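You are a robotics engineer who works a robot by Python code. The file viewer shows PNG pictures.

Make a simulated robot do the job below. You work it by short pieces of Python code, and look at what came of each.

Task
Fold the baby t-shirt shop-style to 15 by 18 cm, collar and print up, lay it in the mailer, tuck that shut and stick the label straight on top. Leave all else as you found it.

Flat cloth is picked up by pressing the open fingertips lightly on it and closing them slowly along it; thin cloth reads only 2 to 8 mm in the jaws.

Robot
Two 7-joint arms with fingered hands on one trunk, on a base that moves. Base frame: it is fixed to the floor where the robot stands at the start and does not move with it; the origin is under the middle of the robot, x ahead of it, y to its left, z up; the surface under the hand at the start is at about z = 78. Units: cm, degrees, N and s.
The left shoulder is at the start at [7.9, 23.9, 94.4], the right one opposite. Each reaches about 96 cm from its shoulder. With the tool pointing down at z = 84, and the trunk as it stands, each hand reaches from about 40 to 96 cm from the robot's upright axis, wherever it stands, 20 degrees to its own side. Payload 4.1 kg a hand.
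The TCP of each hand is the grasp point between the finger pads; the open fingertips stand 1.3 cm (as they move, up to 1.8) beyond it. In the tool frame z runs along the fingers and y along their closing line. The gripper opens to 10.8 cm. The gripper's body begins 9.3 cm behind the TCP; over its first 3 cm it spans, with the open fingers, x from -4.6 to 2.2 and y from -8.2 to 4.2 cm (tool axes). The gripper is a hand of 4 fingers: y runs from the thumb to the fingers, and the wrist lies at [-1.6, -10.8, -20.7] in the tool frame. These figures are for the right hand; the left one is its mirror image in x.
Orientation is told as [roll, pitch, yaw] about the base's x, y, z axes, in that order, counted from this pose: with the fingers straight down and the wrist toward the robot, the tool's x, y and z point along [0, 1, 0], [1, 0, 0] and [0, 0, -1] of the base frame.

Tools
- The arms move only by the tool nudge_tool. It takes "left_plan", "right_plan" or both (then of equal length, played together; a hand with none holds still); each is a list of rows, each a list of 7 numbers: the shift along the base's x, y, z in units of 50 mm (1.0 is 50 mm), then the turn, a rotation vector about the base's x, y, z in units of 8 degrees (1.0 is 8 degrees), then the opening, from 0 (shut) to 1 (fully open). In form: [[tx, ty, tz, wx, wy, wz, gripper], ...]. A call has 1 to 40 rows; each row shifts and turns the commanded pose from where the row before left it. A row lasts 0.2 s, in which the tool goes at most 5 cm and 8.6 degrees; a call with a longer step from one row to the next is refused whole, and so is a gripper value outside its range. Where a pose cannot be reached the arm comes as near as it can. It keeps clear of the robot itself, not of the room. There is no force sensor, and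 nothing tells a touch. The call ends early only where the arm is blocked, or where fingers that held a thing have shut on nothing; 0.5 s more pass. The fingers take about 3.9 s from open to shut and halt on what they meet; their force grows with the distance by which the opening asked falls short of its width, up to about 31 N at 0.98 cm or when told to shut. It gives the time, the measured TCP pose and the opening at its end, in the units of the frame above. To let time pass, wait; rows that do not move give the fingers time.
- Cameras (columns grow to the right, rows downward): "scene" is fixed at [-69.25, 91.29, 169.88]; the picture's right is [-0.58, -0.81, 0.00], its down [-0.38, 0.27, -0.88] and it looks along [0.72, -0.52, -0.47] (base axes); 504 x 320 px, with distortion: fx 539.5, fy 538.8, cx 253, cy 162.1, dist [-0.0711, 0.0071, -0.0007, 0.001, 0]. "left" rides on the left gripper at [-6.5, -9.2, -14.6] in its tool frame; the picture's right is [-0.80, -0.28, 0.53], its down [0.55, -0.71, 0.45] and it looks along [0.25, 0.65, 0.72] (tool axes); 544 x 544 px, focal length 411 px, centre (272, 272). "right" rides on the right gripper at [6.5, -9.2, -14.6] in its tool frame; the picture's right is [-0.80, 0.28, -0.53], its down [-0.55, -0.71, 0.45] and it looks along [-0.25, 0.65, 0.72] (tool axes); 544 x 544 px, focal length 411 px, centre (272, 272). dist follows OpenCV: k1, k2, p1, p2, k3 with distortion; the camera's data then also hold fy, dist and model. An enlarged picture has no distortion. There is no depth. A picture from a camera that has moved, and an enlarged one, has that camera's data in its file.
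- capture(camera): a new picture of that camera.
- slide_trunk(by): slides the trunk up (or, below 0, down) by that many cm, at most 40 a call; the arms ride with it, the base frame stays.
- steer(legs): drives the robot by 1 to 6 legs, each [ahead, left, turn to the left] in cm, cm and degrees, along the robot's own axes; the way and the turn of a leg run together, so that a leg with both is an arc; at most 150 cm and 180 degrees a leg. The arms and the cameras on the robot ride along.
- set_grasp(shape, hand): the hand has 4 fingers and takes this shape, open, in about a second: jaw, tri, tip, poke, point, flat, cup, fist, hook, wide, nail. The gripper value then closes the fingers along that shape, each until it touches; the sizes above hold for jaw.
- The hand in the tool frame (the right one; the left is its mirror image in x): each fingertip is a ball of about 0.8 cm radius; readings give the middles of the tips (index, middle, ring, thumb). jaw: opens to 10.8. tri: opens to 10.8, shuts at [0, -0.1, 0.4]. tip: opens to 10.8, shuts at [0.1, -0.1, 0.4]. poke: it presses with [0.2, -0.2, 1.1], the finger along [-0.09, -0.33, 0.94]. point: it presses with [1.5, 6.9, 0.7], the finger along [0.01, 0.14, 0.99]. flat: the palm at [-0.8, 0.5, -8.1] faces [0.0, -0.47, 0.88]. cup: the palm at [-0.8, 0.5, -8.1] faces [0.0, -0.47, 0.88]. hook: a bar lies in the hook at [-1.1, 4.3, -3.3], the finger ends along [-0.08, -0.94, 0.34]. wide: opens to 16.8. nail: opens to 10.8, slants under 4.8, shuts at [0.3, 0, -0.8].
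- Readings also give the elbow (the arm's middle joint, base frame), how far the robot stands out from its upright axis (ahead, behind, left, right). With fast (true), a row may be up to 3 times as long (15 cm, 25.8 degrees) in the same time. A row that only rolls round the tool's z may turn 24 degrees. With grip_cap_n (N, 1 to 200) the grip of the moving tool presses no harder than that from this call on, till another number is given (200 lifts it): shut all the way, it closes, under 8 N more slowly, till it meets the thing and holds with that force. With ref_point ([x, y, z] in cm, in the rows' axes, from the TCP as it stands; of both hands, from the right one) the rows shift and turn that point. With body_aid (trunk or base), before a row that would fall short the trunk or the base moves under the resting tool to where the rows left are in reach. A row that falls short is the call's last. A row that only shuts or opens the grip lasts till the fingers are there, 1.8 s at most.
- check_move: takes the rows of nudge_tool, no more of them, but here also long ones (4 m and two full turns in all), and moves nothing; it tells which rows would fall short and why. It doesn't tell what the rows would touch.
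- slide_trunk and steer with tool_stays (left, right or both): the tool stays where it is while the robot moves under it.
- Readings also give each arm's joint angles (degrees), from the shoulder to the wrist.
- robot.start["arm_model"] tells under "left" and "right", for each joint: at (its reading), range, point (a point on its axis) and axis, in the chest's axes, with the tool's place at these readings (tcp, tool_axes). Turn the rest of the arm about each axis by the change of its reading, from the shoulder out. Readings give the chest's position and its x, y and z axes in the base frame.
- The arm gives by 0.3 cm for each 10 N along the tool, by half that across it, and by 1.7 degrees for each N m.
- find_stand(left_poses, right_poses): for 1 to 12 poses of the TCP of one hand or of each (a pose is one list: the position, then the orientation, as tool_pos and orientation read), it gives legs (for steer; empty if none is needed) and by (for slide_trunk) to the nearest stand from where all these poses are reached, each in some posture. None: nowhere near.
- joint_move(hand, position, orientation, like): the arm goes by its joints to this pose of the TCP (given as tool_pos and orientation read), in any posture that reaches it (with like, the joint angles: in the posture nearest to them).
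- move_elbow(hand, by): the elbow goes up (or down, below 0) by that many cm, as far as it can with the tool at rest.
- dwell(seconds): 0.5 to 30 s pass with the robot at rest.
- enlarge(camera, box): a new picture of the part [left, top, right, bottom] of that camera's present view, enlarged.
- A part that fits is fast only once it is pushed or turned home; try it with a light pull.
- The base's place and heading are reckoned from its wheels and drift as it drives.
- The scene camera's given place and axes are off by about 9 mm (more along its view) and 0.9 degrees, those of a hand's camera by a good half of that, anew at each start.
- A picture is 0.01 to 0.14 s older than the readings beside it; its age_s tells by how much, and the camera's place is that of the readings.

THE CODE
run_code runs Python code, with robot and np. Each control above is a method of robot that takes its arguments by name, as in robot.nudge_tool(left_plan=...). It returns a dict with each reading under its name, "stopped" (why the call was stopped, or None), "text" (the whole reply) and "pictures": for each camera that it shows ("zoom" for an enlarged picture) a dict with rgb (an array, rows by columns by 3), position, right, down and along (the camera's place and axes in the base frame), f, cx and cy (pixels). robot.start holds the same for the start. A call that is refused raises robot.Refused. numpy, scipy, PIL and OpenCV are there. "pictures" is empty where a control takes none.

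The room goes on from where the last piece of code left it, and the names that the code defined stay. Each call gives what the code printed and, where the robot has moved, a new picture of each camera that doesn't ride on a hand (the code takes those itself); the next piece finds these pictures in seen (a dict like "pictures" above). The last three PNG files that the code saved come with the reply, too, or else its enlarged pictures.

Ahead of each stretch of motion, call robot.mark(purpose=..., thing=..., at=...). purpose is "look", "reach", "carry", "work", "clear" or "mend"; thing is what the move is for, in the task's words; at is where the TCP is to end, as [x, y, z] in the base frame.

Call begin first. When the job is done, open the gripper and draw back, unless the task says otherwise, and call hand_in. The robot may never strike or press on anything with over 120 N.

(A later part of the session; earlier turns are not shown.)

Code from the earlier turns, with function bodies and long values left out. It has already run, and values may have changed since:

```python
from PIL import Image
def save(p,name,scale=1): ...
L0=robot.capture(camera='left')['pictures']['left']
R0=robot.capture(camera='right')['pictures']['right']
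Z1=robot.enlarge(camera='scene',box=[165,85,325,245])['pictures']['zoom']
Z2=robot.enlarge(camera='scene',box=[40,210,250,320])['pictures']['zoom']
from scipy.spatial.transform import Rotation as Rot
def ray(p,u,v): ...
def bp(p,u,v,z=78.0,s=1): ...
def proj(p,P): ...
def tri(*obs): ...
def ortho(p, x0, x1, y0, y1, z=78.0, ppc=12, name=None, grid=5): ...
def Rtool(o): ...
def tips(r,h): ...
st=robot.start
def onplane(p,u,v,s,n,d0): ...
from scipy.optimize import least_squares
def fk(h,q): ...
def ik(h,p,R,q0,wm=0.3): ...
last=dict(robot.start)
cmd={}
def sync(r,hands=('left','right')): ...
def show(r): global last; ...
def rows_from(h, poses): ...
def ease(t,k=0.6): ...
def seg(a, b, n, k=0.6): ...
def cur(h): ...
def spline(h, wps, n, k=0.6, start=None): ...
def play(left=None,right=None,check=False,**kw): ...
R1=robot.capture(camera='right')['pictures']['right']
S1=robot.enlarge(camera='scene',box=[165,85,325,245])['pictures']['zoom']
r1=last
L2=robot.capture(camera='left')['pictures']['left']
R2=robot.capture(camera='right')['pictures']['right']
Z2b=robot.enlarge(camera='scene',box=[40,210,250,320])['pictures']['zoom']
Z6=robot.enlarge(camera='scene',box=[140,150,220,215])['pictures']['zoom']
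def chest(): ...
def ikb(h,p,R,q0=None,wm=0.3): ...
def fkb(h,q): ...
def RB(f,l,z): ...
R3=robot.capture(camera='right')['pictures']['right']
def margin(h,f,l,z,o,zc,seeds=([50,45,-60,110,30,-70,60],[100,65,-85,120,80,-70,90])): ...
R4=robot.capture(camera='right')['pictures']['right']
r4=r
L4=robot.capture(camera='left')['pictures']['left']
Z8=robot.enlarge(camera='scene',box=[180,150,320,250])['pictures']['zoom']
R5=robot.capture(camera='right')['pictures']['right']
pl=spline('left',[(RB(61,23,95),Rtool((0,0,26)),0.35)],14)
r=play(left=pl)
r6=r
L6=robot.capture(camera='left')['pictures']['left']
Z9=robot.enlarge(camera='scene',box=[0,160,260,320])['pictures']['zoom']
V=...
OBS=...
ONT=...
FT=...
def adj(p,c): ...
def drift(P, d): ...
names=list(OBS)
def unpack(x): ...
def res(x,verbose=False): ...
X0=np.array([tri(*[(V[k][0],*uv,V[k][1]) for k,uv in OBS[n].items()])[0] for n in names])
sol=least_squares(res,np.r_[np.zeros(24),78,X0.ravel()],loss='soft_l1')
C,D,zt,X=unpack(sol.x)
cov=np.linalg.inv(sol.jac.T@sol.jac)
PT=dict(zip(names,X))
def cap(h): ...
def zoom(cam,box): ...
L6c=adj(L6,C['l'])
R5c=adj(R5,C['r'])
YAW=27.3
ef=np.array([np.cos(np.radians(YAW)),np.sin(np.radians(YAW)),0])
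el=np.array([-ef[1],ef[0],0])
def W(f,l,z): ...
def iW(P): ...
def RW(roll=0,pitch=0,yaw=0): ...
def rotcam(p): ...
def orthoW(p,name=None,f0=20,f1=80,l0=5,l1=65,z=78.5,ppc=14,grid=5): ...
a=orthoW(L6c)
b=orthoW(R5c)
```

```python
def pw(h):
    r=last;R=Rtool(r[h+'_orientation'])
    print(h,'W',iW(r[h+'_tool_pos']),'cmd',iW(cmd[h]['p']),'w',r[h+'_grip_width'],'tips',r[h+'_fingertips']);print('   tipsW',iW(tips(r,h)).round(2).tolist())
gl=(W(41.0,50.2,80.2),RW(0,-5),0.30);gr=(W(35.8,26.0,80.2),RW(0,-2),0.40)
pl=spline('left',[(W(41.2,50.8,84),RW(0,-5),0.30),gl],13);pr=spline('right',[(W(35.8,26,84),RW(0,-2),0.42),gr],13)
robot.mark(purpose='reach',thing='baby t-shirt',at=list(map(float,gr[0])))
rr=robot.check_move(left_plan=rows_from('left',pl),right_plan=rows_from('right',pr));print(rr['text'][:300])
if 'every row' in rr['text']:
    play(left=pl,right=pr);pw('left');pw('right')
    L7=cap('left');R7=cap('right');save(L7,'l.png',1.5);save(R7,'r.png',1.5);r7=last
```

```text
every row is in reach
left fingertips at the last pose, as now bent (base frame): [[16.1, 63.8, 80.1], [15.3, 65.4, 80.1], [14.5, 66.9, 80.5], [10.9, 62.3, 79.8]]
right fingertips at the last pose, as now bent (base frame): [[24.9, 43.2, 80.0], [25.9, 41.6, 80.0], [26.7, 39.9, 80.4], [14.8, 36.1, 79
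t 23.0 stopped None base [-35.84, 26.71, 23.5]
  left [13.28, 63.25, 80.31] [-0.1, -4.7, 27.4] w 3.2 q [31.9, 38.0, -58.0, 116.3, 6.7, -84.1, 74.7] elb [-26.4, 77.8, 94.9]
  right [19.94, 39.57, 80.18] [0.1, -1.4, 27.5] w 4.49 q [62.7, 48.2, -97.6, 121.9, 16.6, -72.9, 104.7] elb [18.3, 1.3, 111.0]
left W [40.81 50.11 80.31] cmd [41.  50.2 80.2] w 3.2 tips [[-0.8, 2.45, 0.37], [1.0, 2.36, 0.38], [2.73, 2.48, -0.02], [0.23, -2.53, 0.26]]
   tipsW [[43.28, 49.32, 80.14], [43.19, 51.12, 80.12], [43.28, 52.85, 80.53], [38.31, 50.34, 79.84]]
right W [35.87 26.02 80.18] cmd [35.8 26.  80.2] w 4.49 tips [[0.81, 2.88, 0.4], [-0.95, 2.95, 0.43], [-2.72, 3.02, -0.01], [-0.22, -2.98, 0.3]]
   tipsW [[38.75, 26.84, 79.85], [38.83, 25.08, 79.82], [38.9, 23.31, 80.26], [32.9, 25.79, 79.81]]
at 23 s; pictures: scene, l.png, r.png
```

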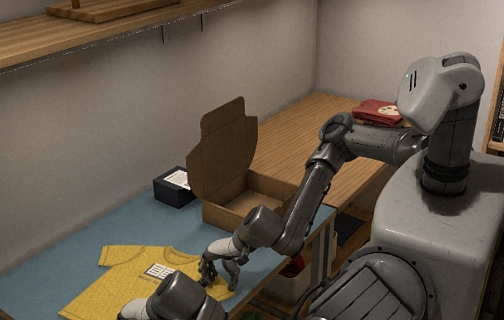

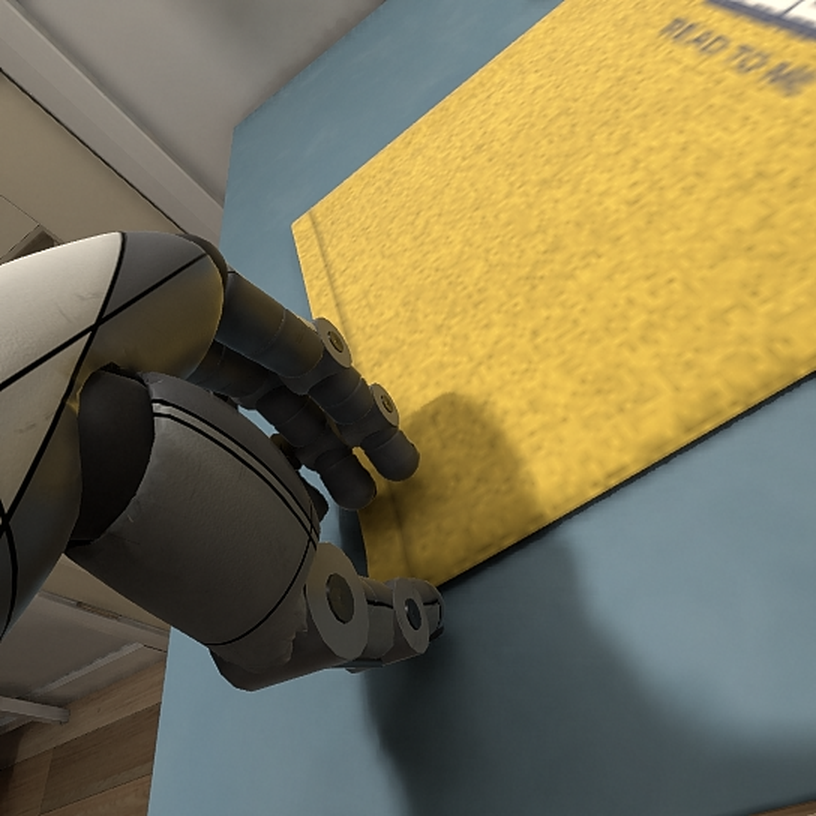

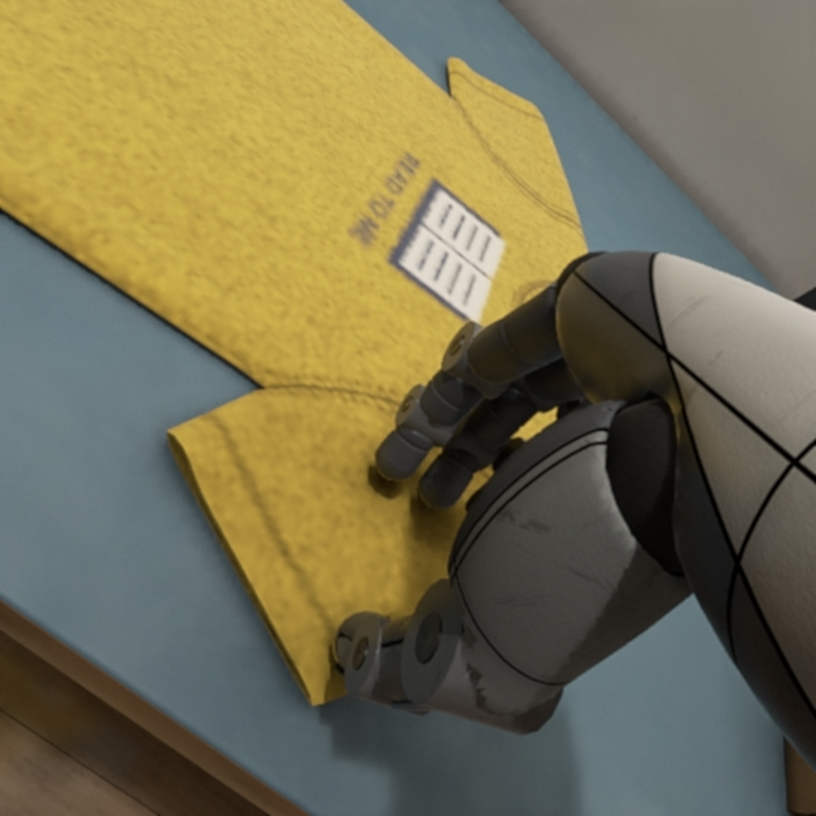

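```python
def rel(h,df=0,dl=0,dz=0,g=None,R=None):
    p,R0_,g0=cur(h);return (p+W(df,dl,dz),R0_ if R is None else R,g0 if g is None else g)
pl=seg(cur('left'),rel('left',0.3,0,-1.1),3);pr=seg(cur('right'),rel('right',0,0,-0.9),3)
play(left=pl,right=pr);pw('left');pw('right')
L8=cap('left');R8=cap('right');save(L8,'l.png',1.5);save(R8,'r.png',1.5)
```

```text
t 24.2 stopped None base [-35.84, 26.71, 23.5]
  left [13.57, 63.37, 79.57] [0.0, -4.7, 27.3] w 3.28 q [31.8, 37.6, -58.3, 114.8, 6.3, -82.8, 74.6] elb [-26.4, 77.6, 94.7]
  right [19.88, 39.59, 79.44] [0.0, -1.4, 27.5] w 4.49 q [62.7, 47.7, -98.5, 120.9, 16.0, -72.2, 105.3] elb [18.3, 1.6, 110.7]
left W [41.12 50.09 79.57] cmd [41.3 50.2 79.1] w 3.28 tips [[-0.8, 2.45, 0.37], [1.0, 2.36, 0.38], [2.73, 2.48, -0.02], [0.22, -2.5, 0.28]]
   tipsW [[43.6, 49.29, 79.4], [43.51, 51.09, 79.38], [43.59, 52.82, 79.79], [38.65, 50.31, 79.09]]
right W [35.82 26.06 79.44] cmd [35.8 26.  79.3] w 4.49 tips [[0.81, 2.88, 0.4], [-0.95, 2.95, 0.43], [-2.72, 3.02, -0.01], [-0.22, -2.98, 0.3]]
   tipsW [[38.71, 26.88, 79.11], [38.79, 25.12, 79.08], [38.85, 23.35, 79.52], [32.85, 25.83, 79.07]]
at 24 s; pictures: scene, l.png, r.png
```

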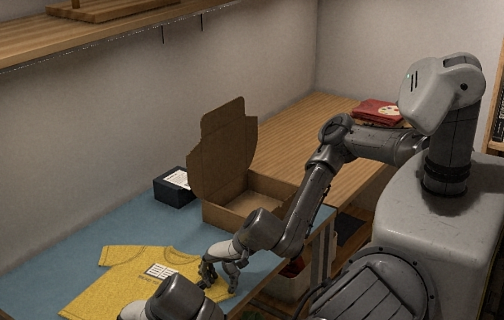

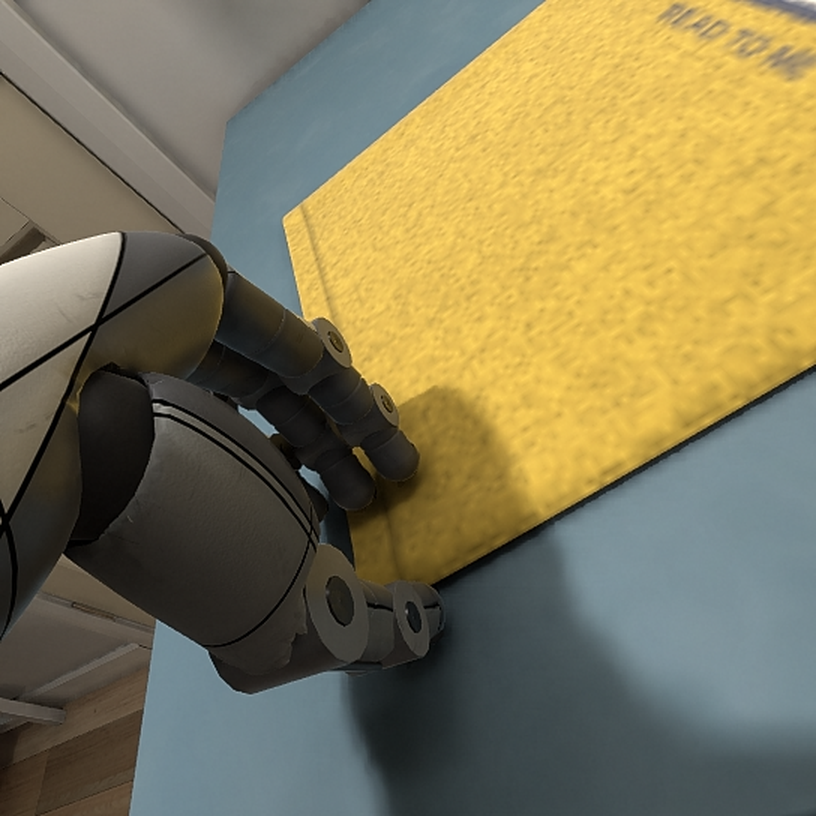

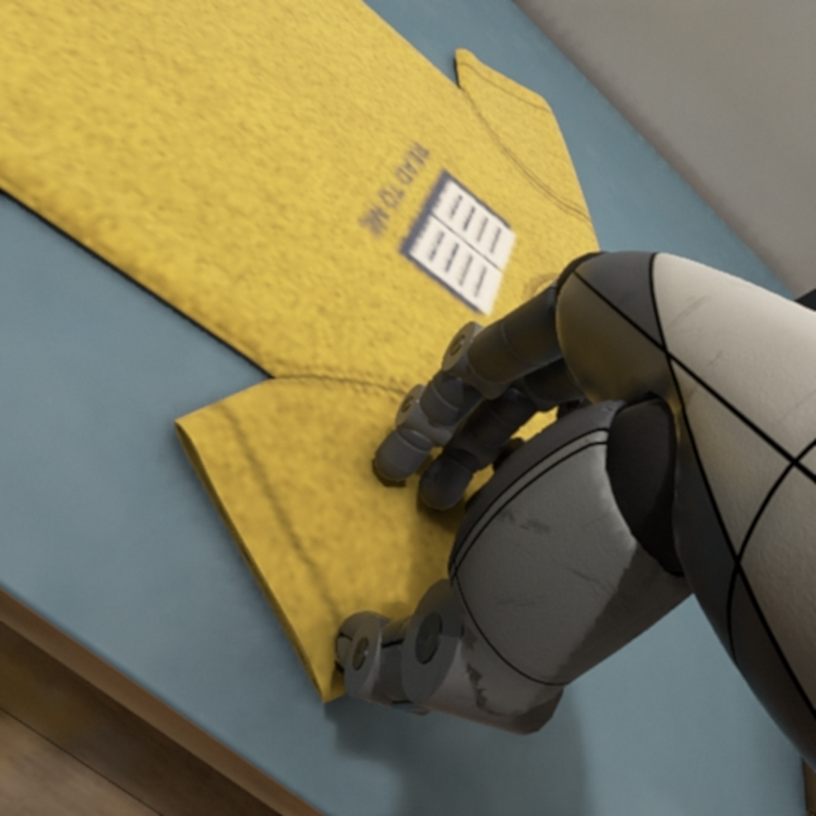

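```python
a=zoom('right',[190,260,330,480]);b=zoom('left',[190,260,330,480])
save(a,'r.png',1.6);save(b,'l.png',1.6)
c=zoom('scene',[180,250,250,310]);save(c,'z2.png',2)
```

```text
at 24 s; pictures: r.png, l.png, z2.png
```

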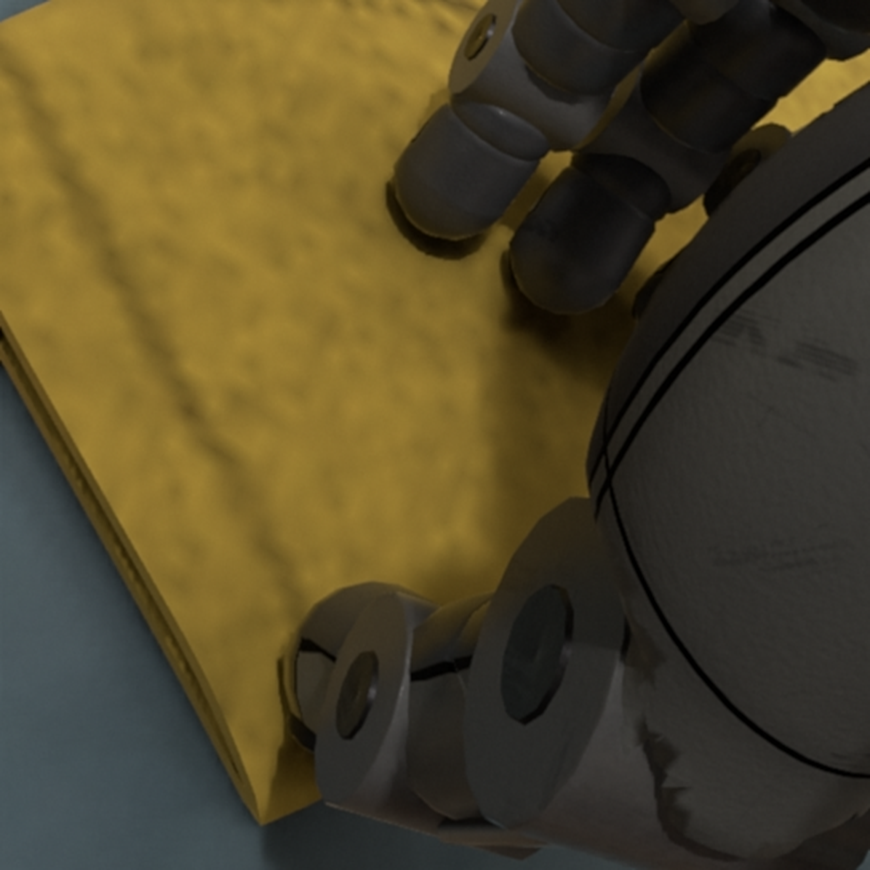

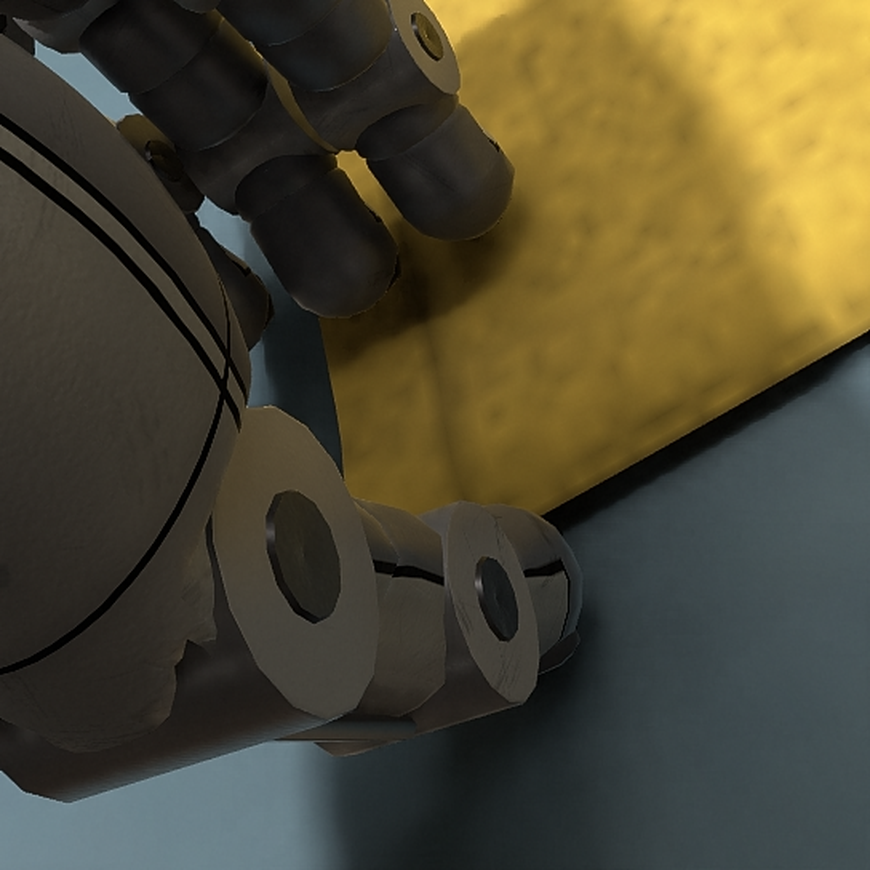

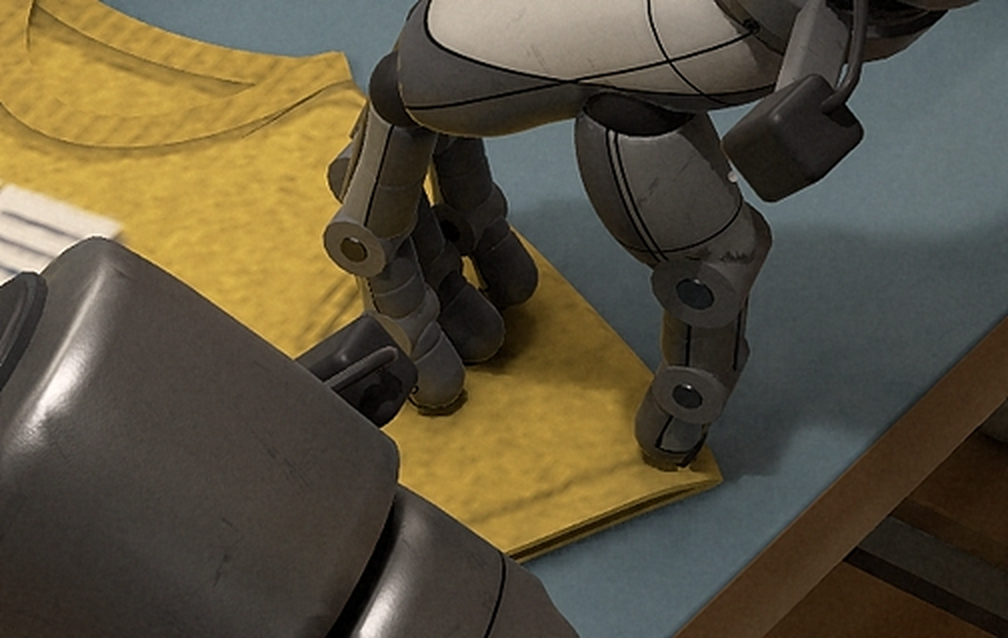

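```python
robot.mark(purpose='work',thing='baby t-shirt',at=list(map(float,cmd['right']['p'])))
a=rel('left',0,0,-0.05,R=RW(0,-0.5));b=rel('right',0,0,-0.12,R=RW(0,0))
pl=seg(cur('left'),a,2)+seg(a,(a[0],a[1],0),12,0)+[(a[0],a[1],0)]*2
pr=seg(cur('right'),b,2)+seg(b,(b[0],b[1],0),12,0)+[(b[0],b[1],0)]*2
play(left=pl,right=pr);pw('left');pw('right')
L8=cap('left');R8=cap('right');save(L8,'l.png',1.5);save(R8,'r.png',1.5)
c=zoom('scene',[180,250,250,310]);save(c,'z2.png',2)
```

```text
t 28.4 stopped None base [-35.84, 26.71, 23.5]
  left [13.61, 63.4, 79.46] [0.0, -0.9, 27.2] w 0.0 q [33.1, 37.5, -57.1, 114.2, 11.6, -84.1, 73.0] elb [-25.6, 77.8, 95.1]
  right [19.91, 39.56, 79.37] [0.0, 0.0, 27.5] w 0.62 q [63.2, 47.7, -98.2, 120.7, 18.2, -71.7, 104.5] elb [18.4, 1.7, 111.0]
left W [41.17 50.1  79.46] cmd [41.3  50.2  79.05] w 0.0 tips [[-0.87, 0.97, 0.47], [1.0, 0.17, 0.31], [2.81, 0.1, -0.01], [-0.26, -0.02, 0.13]]
   tipsW [[42.15, 49.22, 79.01], [41.35, 51.1, 79.15], [41.28, 52.91, 79.47], [41.15, 49.84, 79.33]]
right W [35.84 26.02 79.37] cmd [35.8  26.   79.18] w 0.62 tips [[0.1, 1.44, 0.39], [-1.18, 0.88, 0.21], [-2.71, 0.86, -0.02], [0.27, -0.03, 0.03]]
   tipsW [[37.28, 26.13, 78.98], [36.72, 24.85, 79.16], [36.71, 23.32, 79.39], [35.81, 26.29, 79.34]]
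at 28 s; pictures: scene, l.png, r.png, z2.png
```

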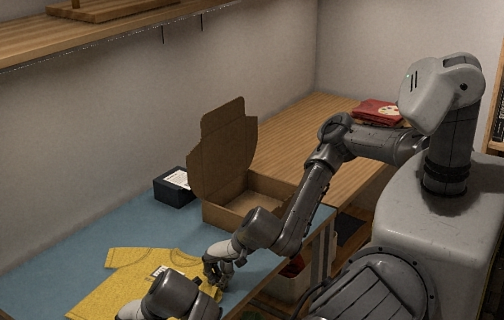

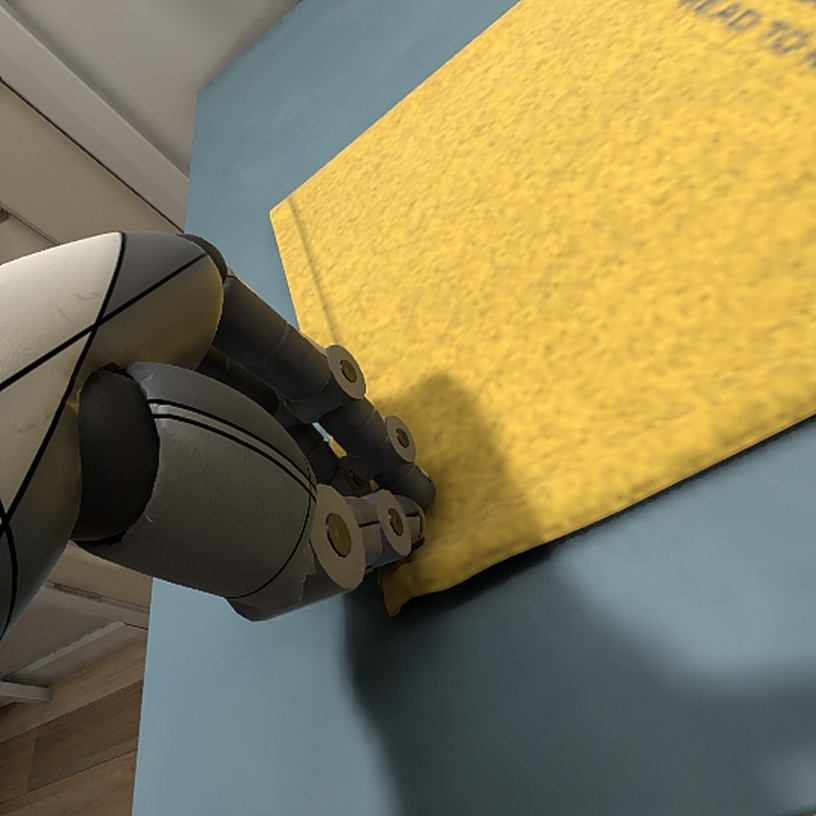

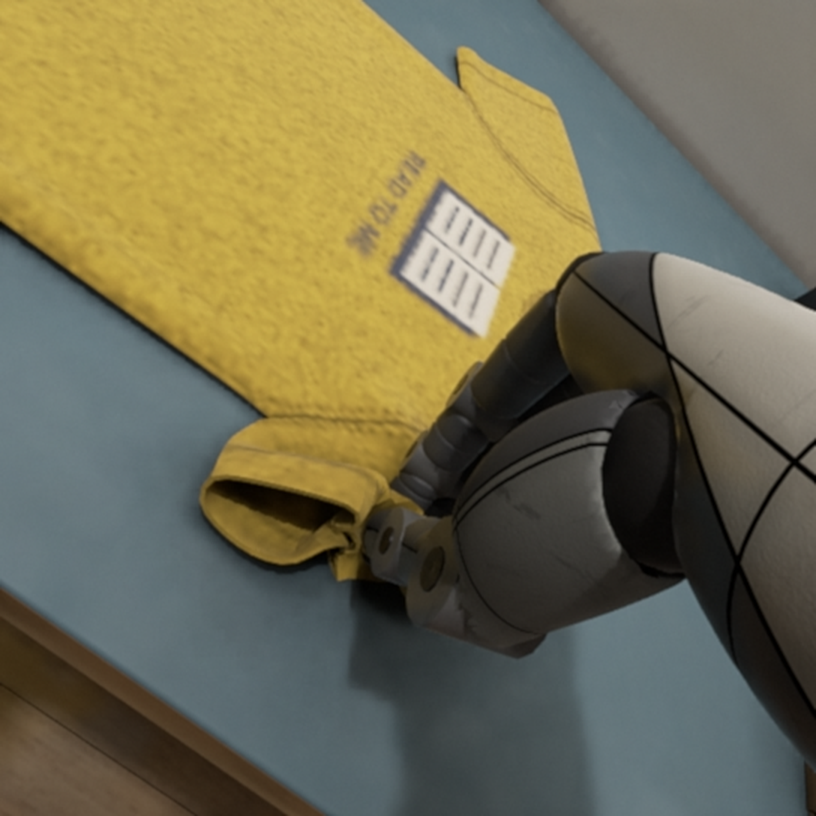

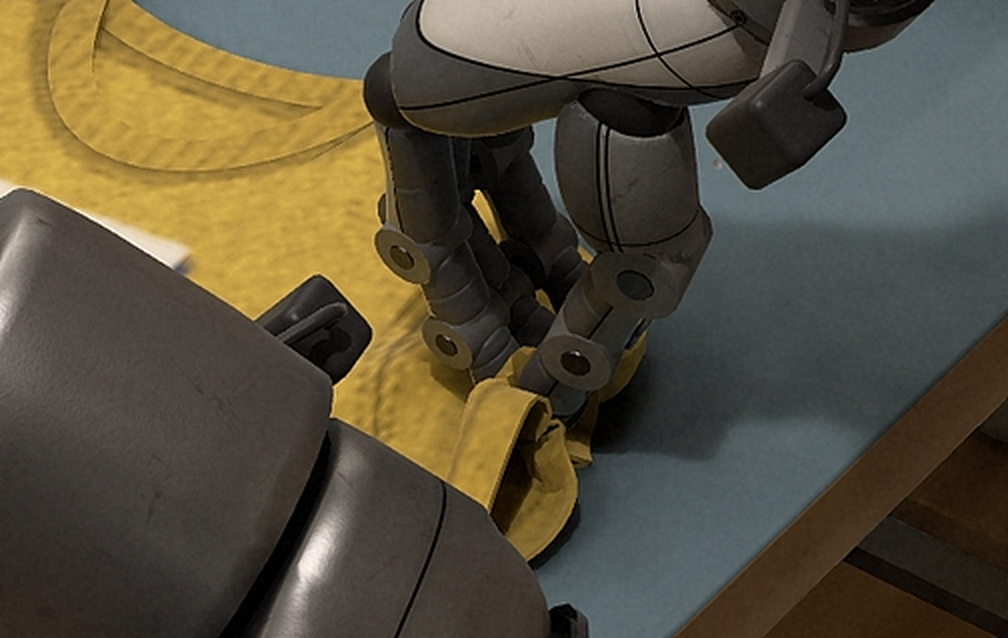

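```python
a=orthoW(L8,f0=30,f1=72,l0=25,l1=60,z=78.45,ppc=18);b=orthoW(R8,f0=30,f1=72,l0=15,l1=55,z=78.45,ppc=18);Image.fromarray(np.hstack([a,b])).save('o.png')
b=zoom('left',[210,280,370,440]);save(b,'l.png',1.6)
```

```text
at 28 s; pictures: o.png, l.png
```

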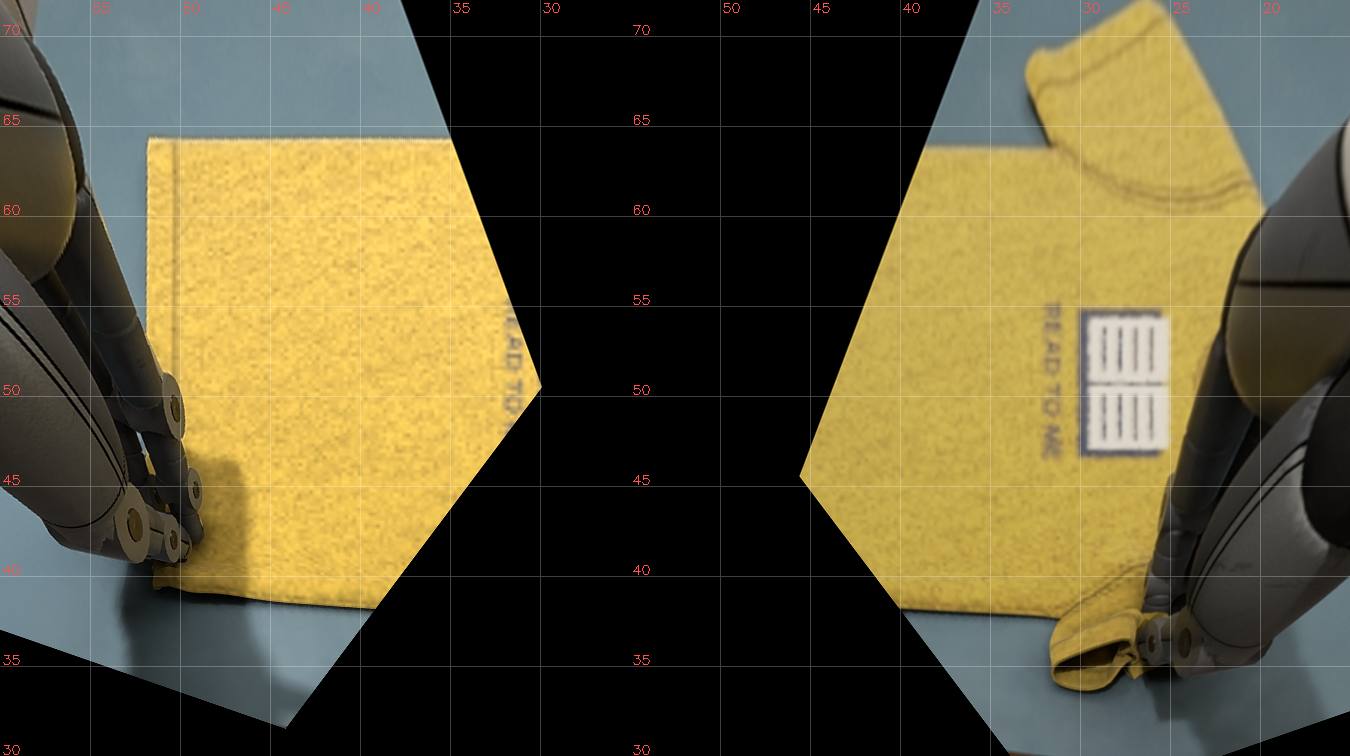

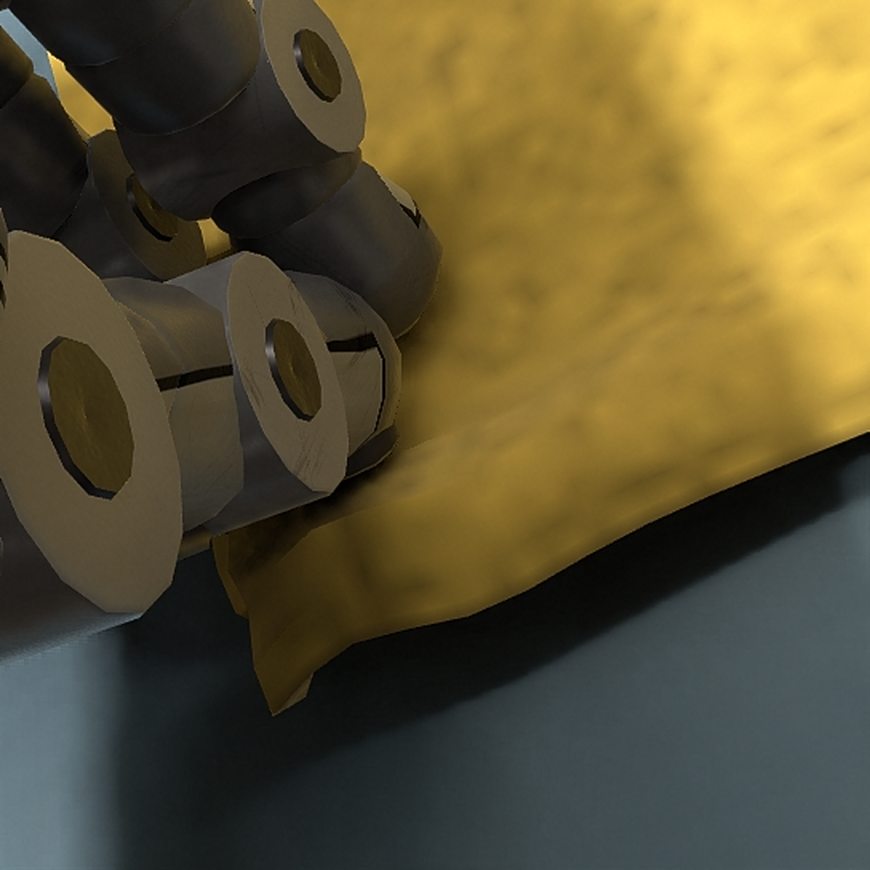

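```python
robot.mark(purpose='mend',thing='baby t-shirt',at=list(map(float,W(41.1,49.9,79.1))))
a=(W(41.2,50.1,81.0),RW(0,-1),0.0);b=(W(41.1,49.9,81.0),RW(0,-1),0.32)
pl=seg(cur('left'),a,2)+seg(a,b,5,0)
play(left=pl);pw('left')
L9=cap('left');save(L9,'l.png',1.5)
orthoW(L9,'o.png',f0=30,f1=72,l0=25,l1=60,z=78.45,ppc=18)
```

```text
t 31.9 stopped None base [-35.84, 26.71, 23.5]
  left [13.55, 63.09, 81.15] [0.1, -0.7, 27.2] w 3.24 q [34.1, 37.5, -56.2, 116.2, 13.0, -87.0, 72.7] elb [-25.0, 77.9, 95.5]
  right [19.96, 39.58, 79.39] [0.0, 0.0, 27.4] w 0.55 q [63.2, 47.8, -98.2, 120.8, 18.1, -71.8, 104.6] elb [18.4, 1.7, 111.0]
left W [40.98 49.85 81.15] cmd [41.1 49.9 81. ] w 3.24 tips [[-0.73, 2.46, 0.35], [0.89, 2.49, 0.38], [2.8, 2.64, -0.02], [0.17, -2.53, 0.32]]
   tipsW [[43.44, 49.11, 80.83], [43.47, 50.73, 80.8], [43.62, 52.64, 81.21], [38.45, 50.02, 80.8]]
at 32 s; pictures: scene, l.png, o.png
```

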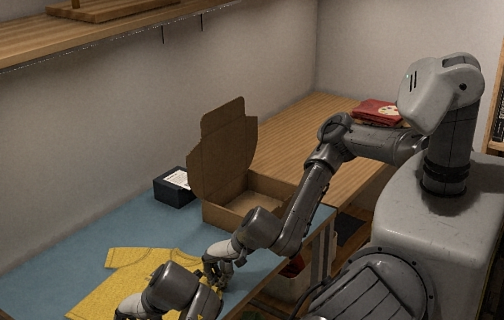

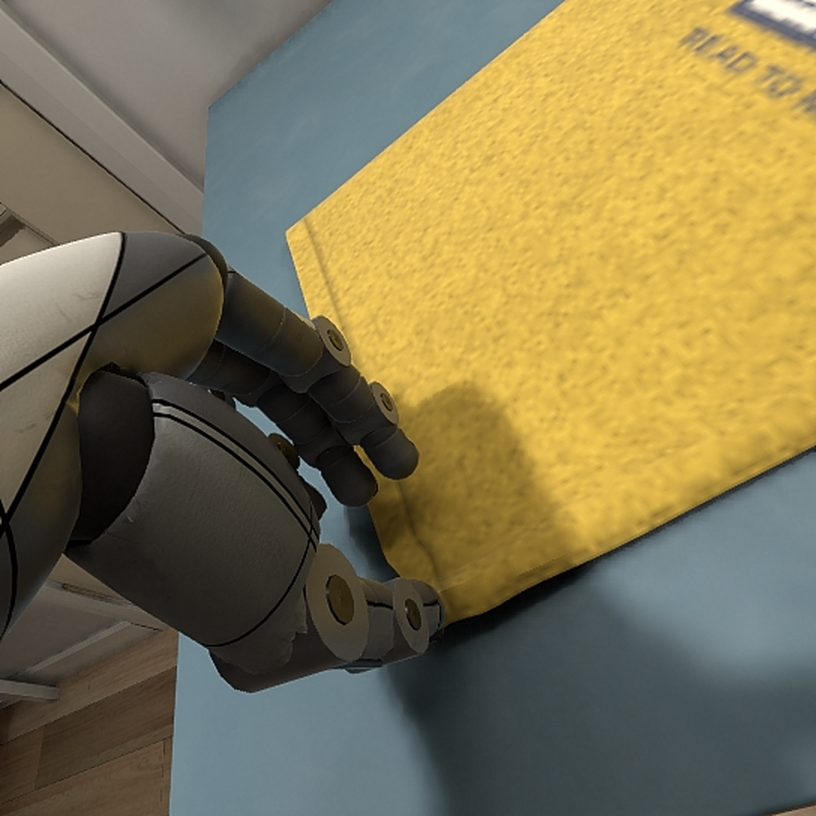

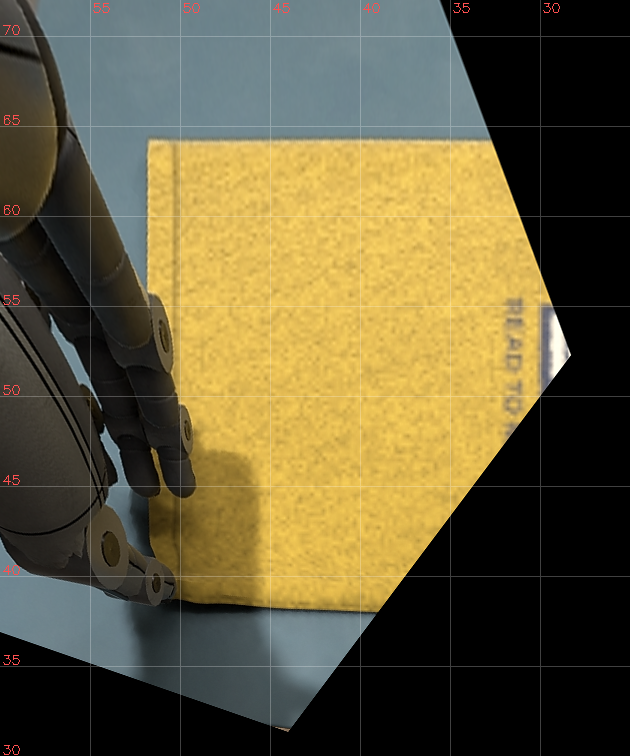

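```python
a=(W(42.05,49.7,79.05),RW(0,-2),0.32)
pl=spline('left',[(W(42.05,49.7,80.2),RW(0,-2),0.32),a],5)+[a]+seg(a,(a[0],a[1],0),12,0)+[(a[0],a[1],0)]*2
play(left=pl);pw('left')
L9=cap('left');save(L9,'l.png',1.5)
b=zoom('left',[210,280,370,440]);save(b,'l2.png',1.6)
```

```text
t 37.0 stopped None base [-35.84, 26.71, 23.5]
  left [14.45, 63.31, 79.39] [0.2, -1.9, 27.1] w 0.2 q [33.6, 36.8, -57.7, 112.7, 10.5, -83.3, 73.3] elb [-25.1, 77.5, 95.2]
  right [19.94, 39.58, 79.39] [0.0, -0.1, 27.5] w 0.55 q [63.1, 47.7, -98.3, 120.6, 17.9, -71.7, 104.6] elb [18.4, 1.7, 111.0]
left W [41.88 49.63 79.39] cmd [42.05 49.7  79.05] w 0.2 tips [[-1.25, 1.05, 0.4], [0.95, 0.91, 0.49], [2.82, 0.45, -0.06], [-0.32, -0.09, 0.03]]
   tipsW [[42.94, 48.38, 79.02], [42.81, 50.58, 78.93], [42.33, 52.45, 79.47], [41.79, 49.31, 79.36]]
at 37 s; pictures: scene, l.png, l2.png
```

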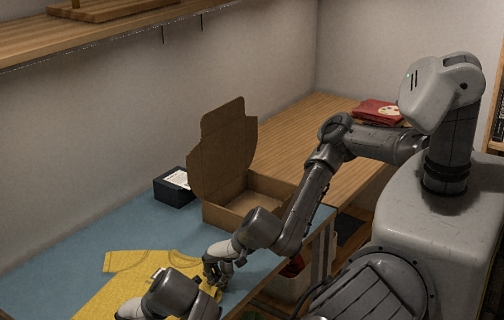

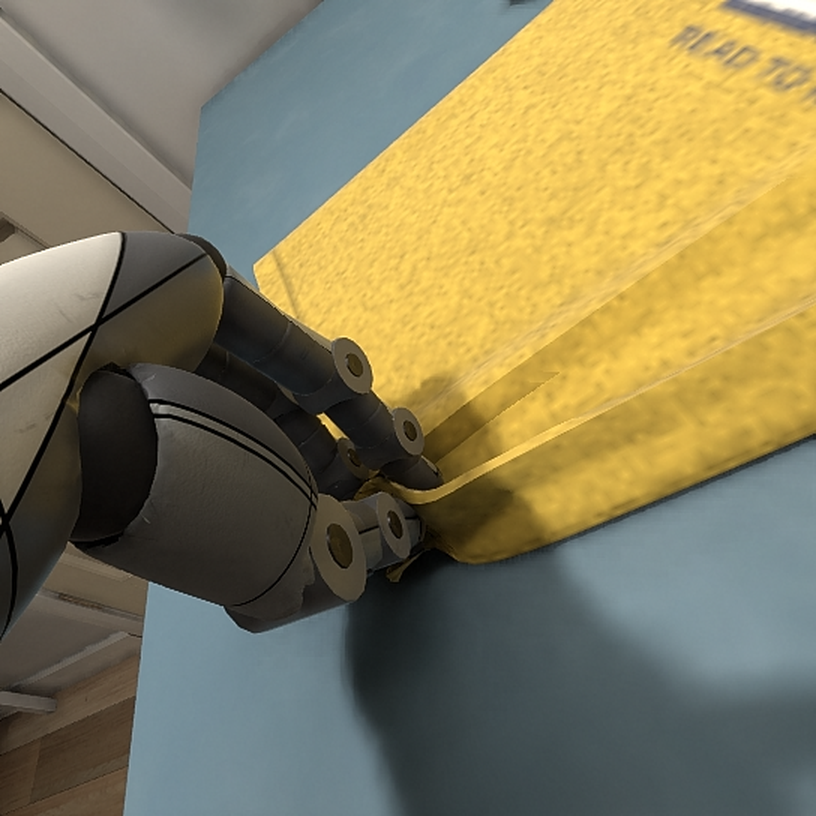

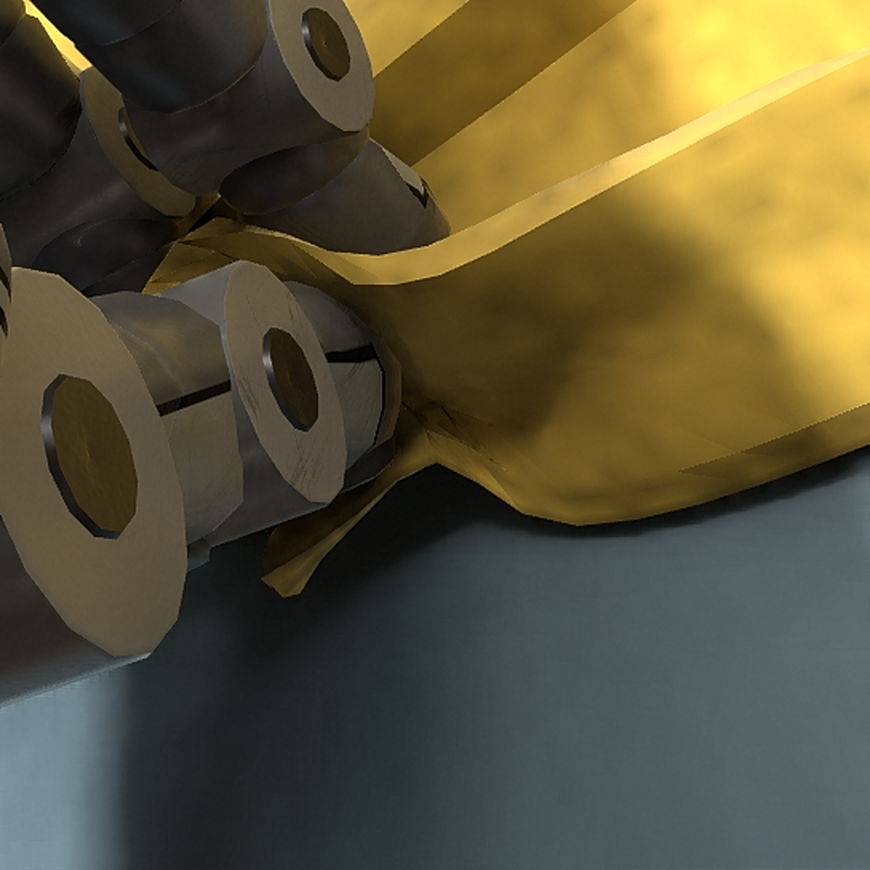

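```python
R9=cap('right')
a=orthoW(L9,f0=30,f1=72,l0=25,l1=60,z=78.45,ppc=18);b=orthoW(R9,f0=30,f1=72,l0=15,l1=55,z=78.45,ppc=18);Image.fromarray(np.hstack([a,b])).save('o.png')
fR=RW(0,-20);
pl=spline('left',[(W(42.5,49.6,84),RW(0,-8),0),(W(43,49.4,96),RW(0,-18),0)],12)
pr=spline('right',[(W(37.3,26.0,85.5),RW(0,-8),0),(W(40,26.0,100.5),RW(0,-18),0)],12)
play(left=pl,right=pr,check=True)
pl2=pl+seg(pl[-1],(W(41,49.4,112),RW(0,-20),0),10);pr2=pr+seg(pr[-1],(W(41,26,118),RW(0,-20),0),10)
play(left=pl2,right=pr2,check=True)
```

```text
every row is in reach
left fingertips at the last pose, as now bent (base frame): [[17.0, 63.1, 95.9], [16.0, 64.9, 96.0], [14.5, 66.2, 96.2], [15.5, 63.2, 96.1]]
right fingertips at the last pose, as now bent (base frame): [[24.8, 42.4, 100.6], [24.9, 40.9, 100.6], [25.5, 39.4, 100.7], [23.5, 41.8, 100.5]]
every row is in reach
left fingertips at the last pose, as now bent (base frame): [[15.3, 62.2, 112.0], [14.2, 64.0, 112.1], [12.7, 65.3, 112.2], [13.7, 62.3, 112.1]]
right fingertips at the last pose, as now bent (base frame): [[25.7, 42.9, 118.1], [25.8, 41.4, 118.1], [26.4, 39.9, 118.3], [24.4, 42.2, 118.0]]
at 37 s; pictures: scene, o.png
```

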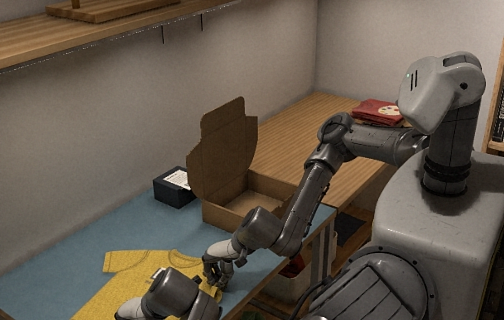

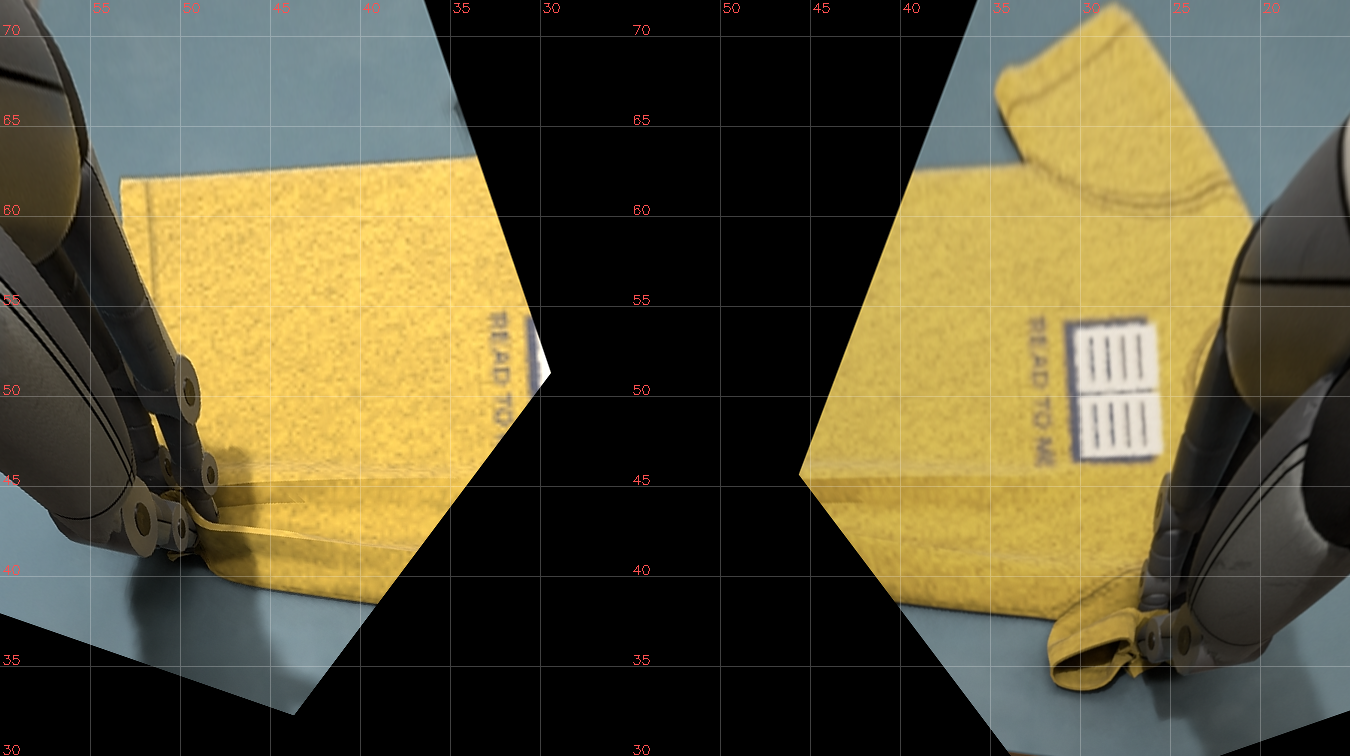

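```python
def pair(fL,zL,th,pit,off=6.3,lL=49.55,dl=23.45,g=0):
    t=np.radians(th)
    return (W(fL,lL,zL),RW(0,pit),g),(W(fL-off*np.cos(t),lL-dl,zL+off*np.sin(t)),RW(0,pit),g)
wp=[pair(42.8,83,10,-6),pair(44,92,45,-15),pair(43,102,78,-20),pair(40.5,110,90,-20)]
pl=spline('left',[w[0] for w in wp],22);pr=spline('right',[w[1] for w in wp],22)
def together(wp,n,k=0.6):
    from scipy.interpolate import PchipInterpolator
    from scipy.spatial.transform import Slerp
    A=[(cur('left'),cur('right'))]+list(wp)
    d=[max(max(np.linalg.norm(np.array(b[j][0])-a[j][0]),0.5*np.degrees(Rot.from_matrix(b[j][1]@a[j][1].T).magnitude())) for j in(0,1))+.05 for a,b in zip(A,A[1:])]
    s=np.r_[0,np.cumsum(d)];s/=s[-1];out=[]
    for j in(0,1):
        P=PchipInterpolator(s,np.array([np.r_[w[j][0],w[j][2]] for w in A]));Sl=Slerp(s,Rot.from_matrix([w[j][1] for w in A]));o=[]
        for i in range(1,n+1):
            t=min(1,ease(i/n,k));v=P(t);o.append((v[:3],Sl(t).as_matrix(),v[3]))
        out.append(o)
    return out
pl,pr=together(wp,22)
print([round(np.linalg.norm(a[0]-b[0]),1) for a,b in zip(pl,pr)])
def ok(left=None,right=None):
    args={}
    n=max(len(left or []),len(right or []))
    for h,x in(('left',left),('right',right)):
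        if x:args[h+'_plan']=rows_from(h,list(x)+[x[-1]]*(n-len(x)))
    t=robot.check_move(**args)['text']
    if not t.startswith('every row'):print(t[:700]);return False
    return True
robot.mark(purpose='work',thing='baby t-shirt',at=list(map(float,pr[-1][0])))
if ok(pl,pr):
    play(left=pl,right=pr);pw('left');pw('right')
    L9=cap('left');R9=cap('right');save(L9,'l.png',1.2);save(R9,'r.png',1.2)
    c=zoom('scene',[0,110,330,320]);save(c,'z2.png',2)
```

```text
[np.float64(24.5), np.float64(24.4), np.float64(24.4), np.float64(24.3), np.float64(24.2), np.float64(24.2), np.float64(24.2), np.float64(24.2), np.float64(24.3), np.float64(24.3), np.float64(24.3), np.float64(24.3), np.float64(24.2), np.float64(24.2), np.float64(24.3), np.float64(24.3), np.float64(24.3), np.float64(24.3), np.float64(24.3), np.float64(24.3), np.float64(24.3), np.float64(24.3)]
t 43.0 stopped None base [-35.84, 26.71, 23.5]
  left [13.16, 62.52, 109.99] [0.3, -19.9, 27.1] w 0.04 q [53.7, 39.7, -43.5, 138.3, 19.4, -113.8, 71.9] elb [-16.2, 80.3, 106.1]
  right [24.08, 41.78, 116.34] [-0.1, -19.6, 27.5] w 0.55 q [92.8, 62.3, -78.3, 136.9, 43.3, -84.1, 97.2] elb [18.1, -0.8, 131.8]
left W [ 40.37  49.52 109.99] cmd [ 40.5   49.55 110.  ] w 0.04 tips [[-0.9, 1.18, 0.5], [1.08, 0.87, 0.4], [2.78, 0.3, 0.06], [-0.32, -0.09, 0.03]]
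   tipsW [[41.65, 48.62, 109.92], [41.33, 50.6, 109.92], [40.68, 52.3, 110.05], [40.29, 49.2, 109.93]]
right W [ 40.56  26.08 116.34] cmd [ 40.5  26.1 116.3] w 0.55 tips [[0.4, 1.36, 0.38], [-1.18, 0.88, 0.21], [-2.78, 0.63, 0.03], [0.27, -0.03, 0.03]]
   tipsW [[41.97, 26.49, 116.44], [41.46, 24.9, 116.44], [41.17, 23.3, 116.53], [40.54, 26.35, 116.3]]
at 43 s; pictures: scene, l.png, r.png, z2.png
```

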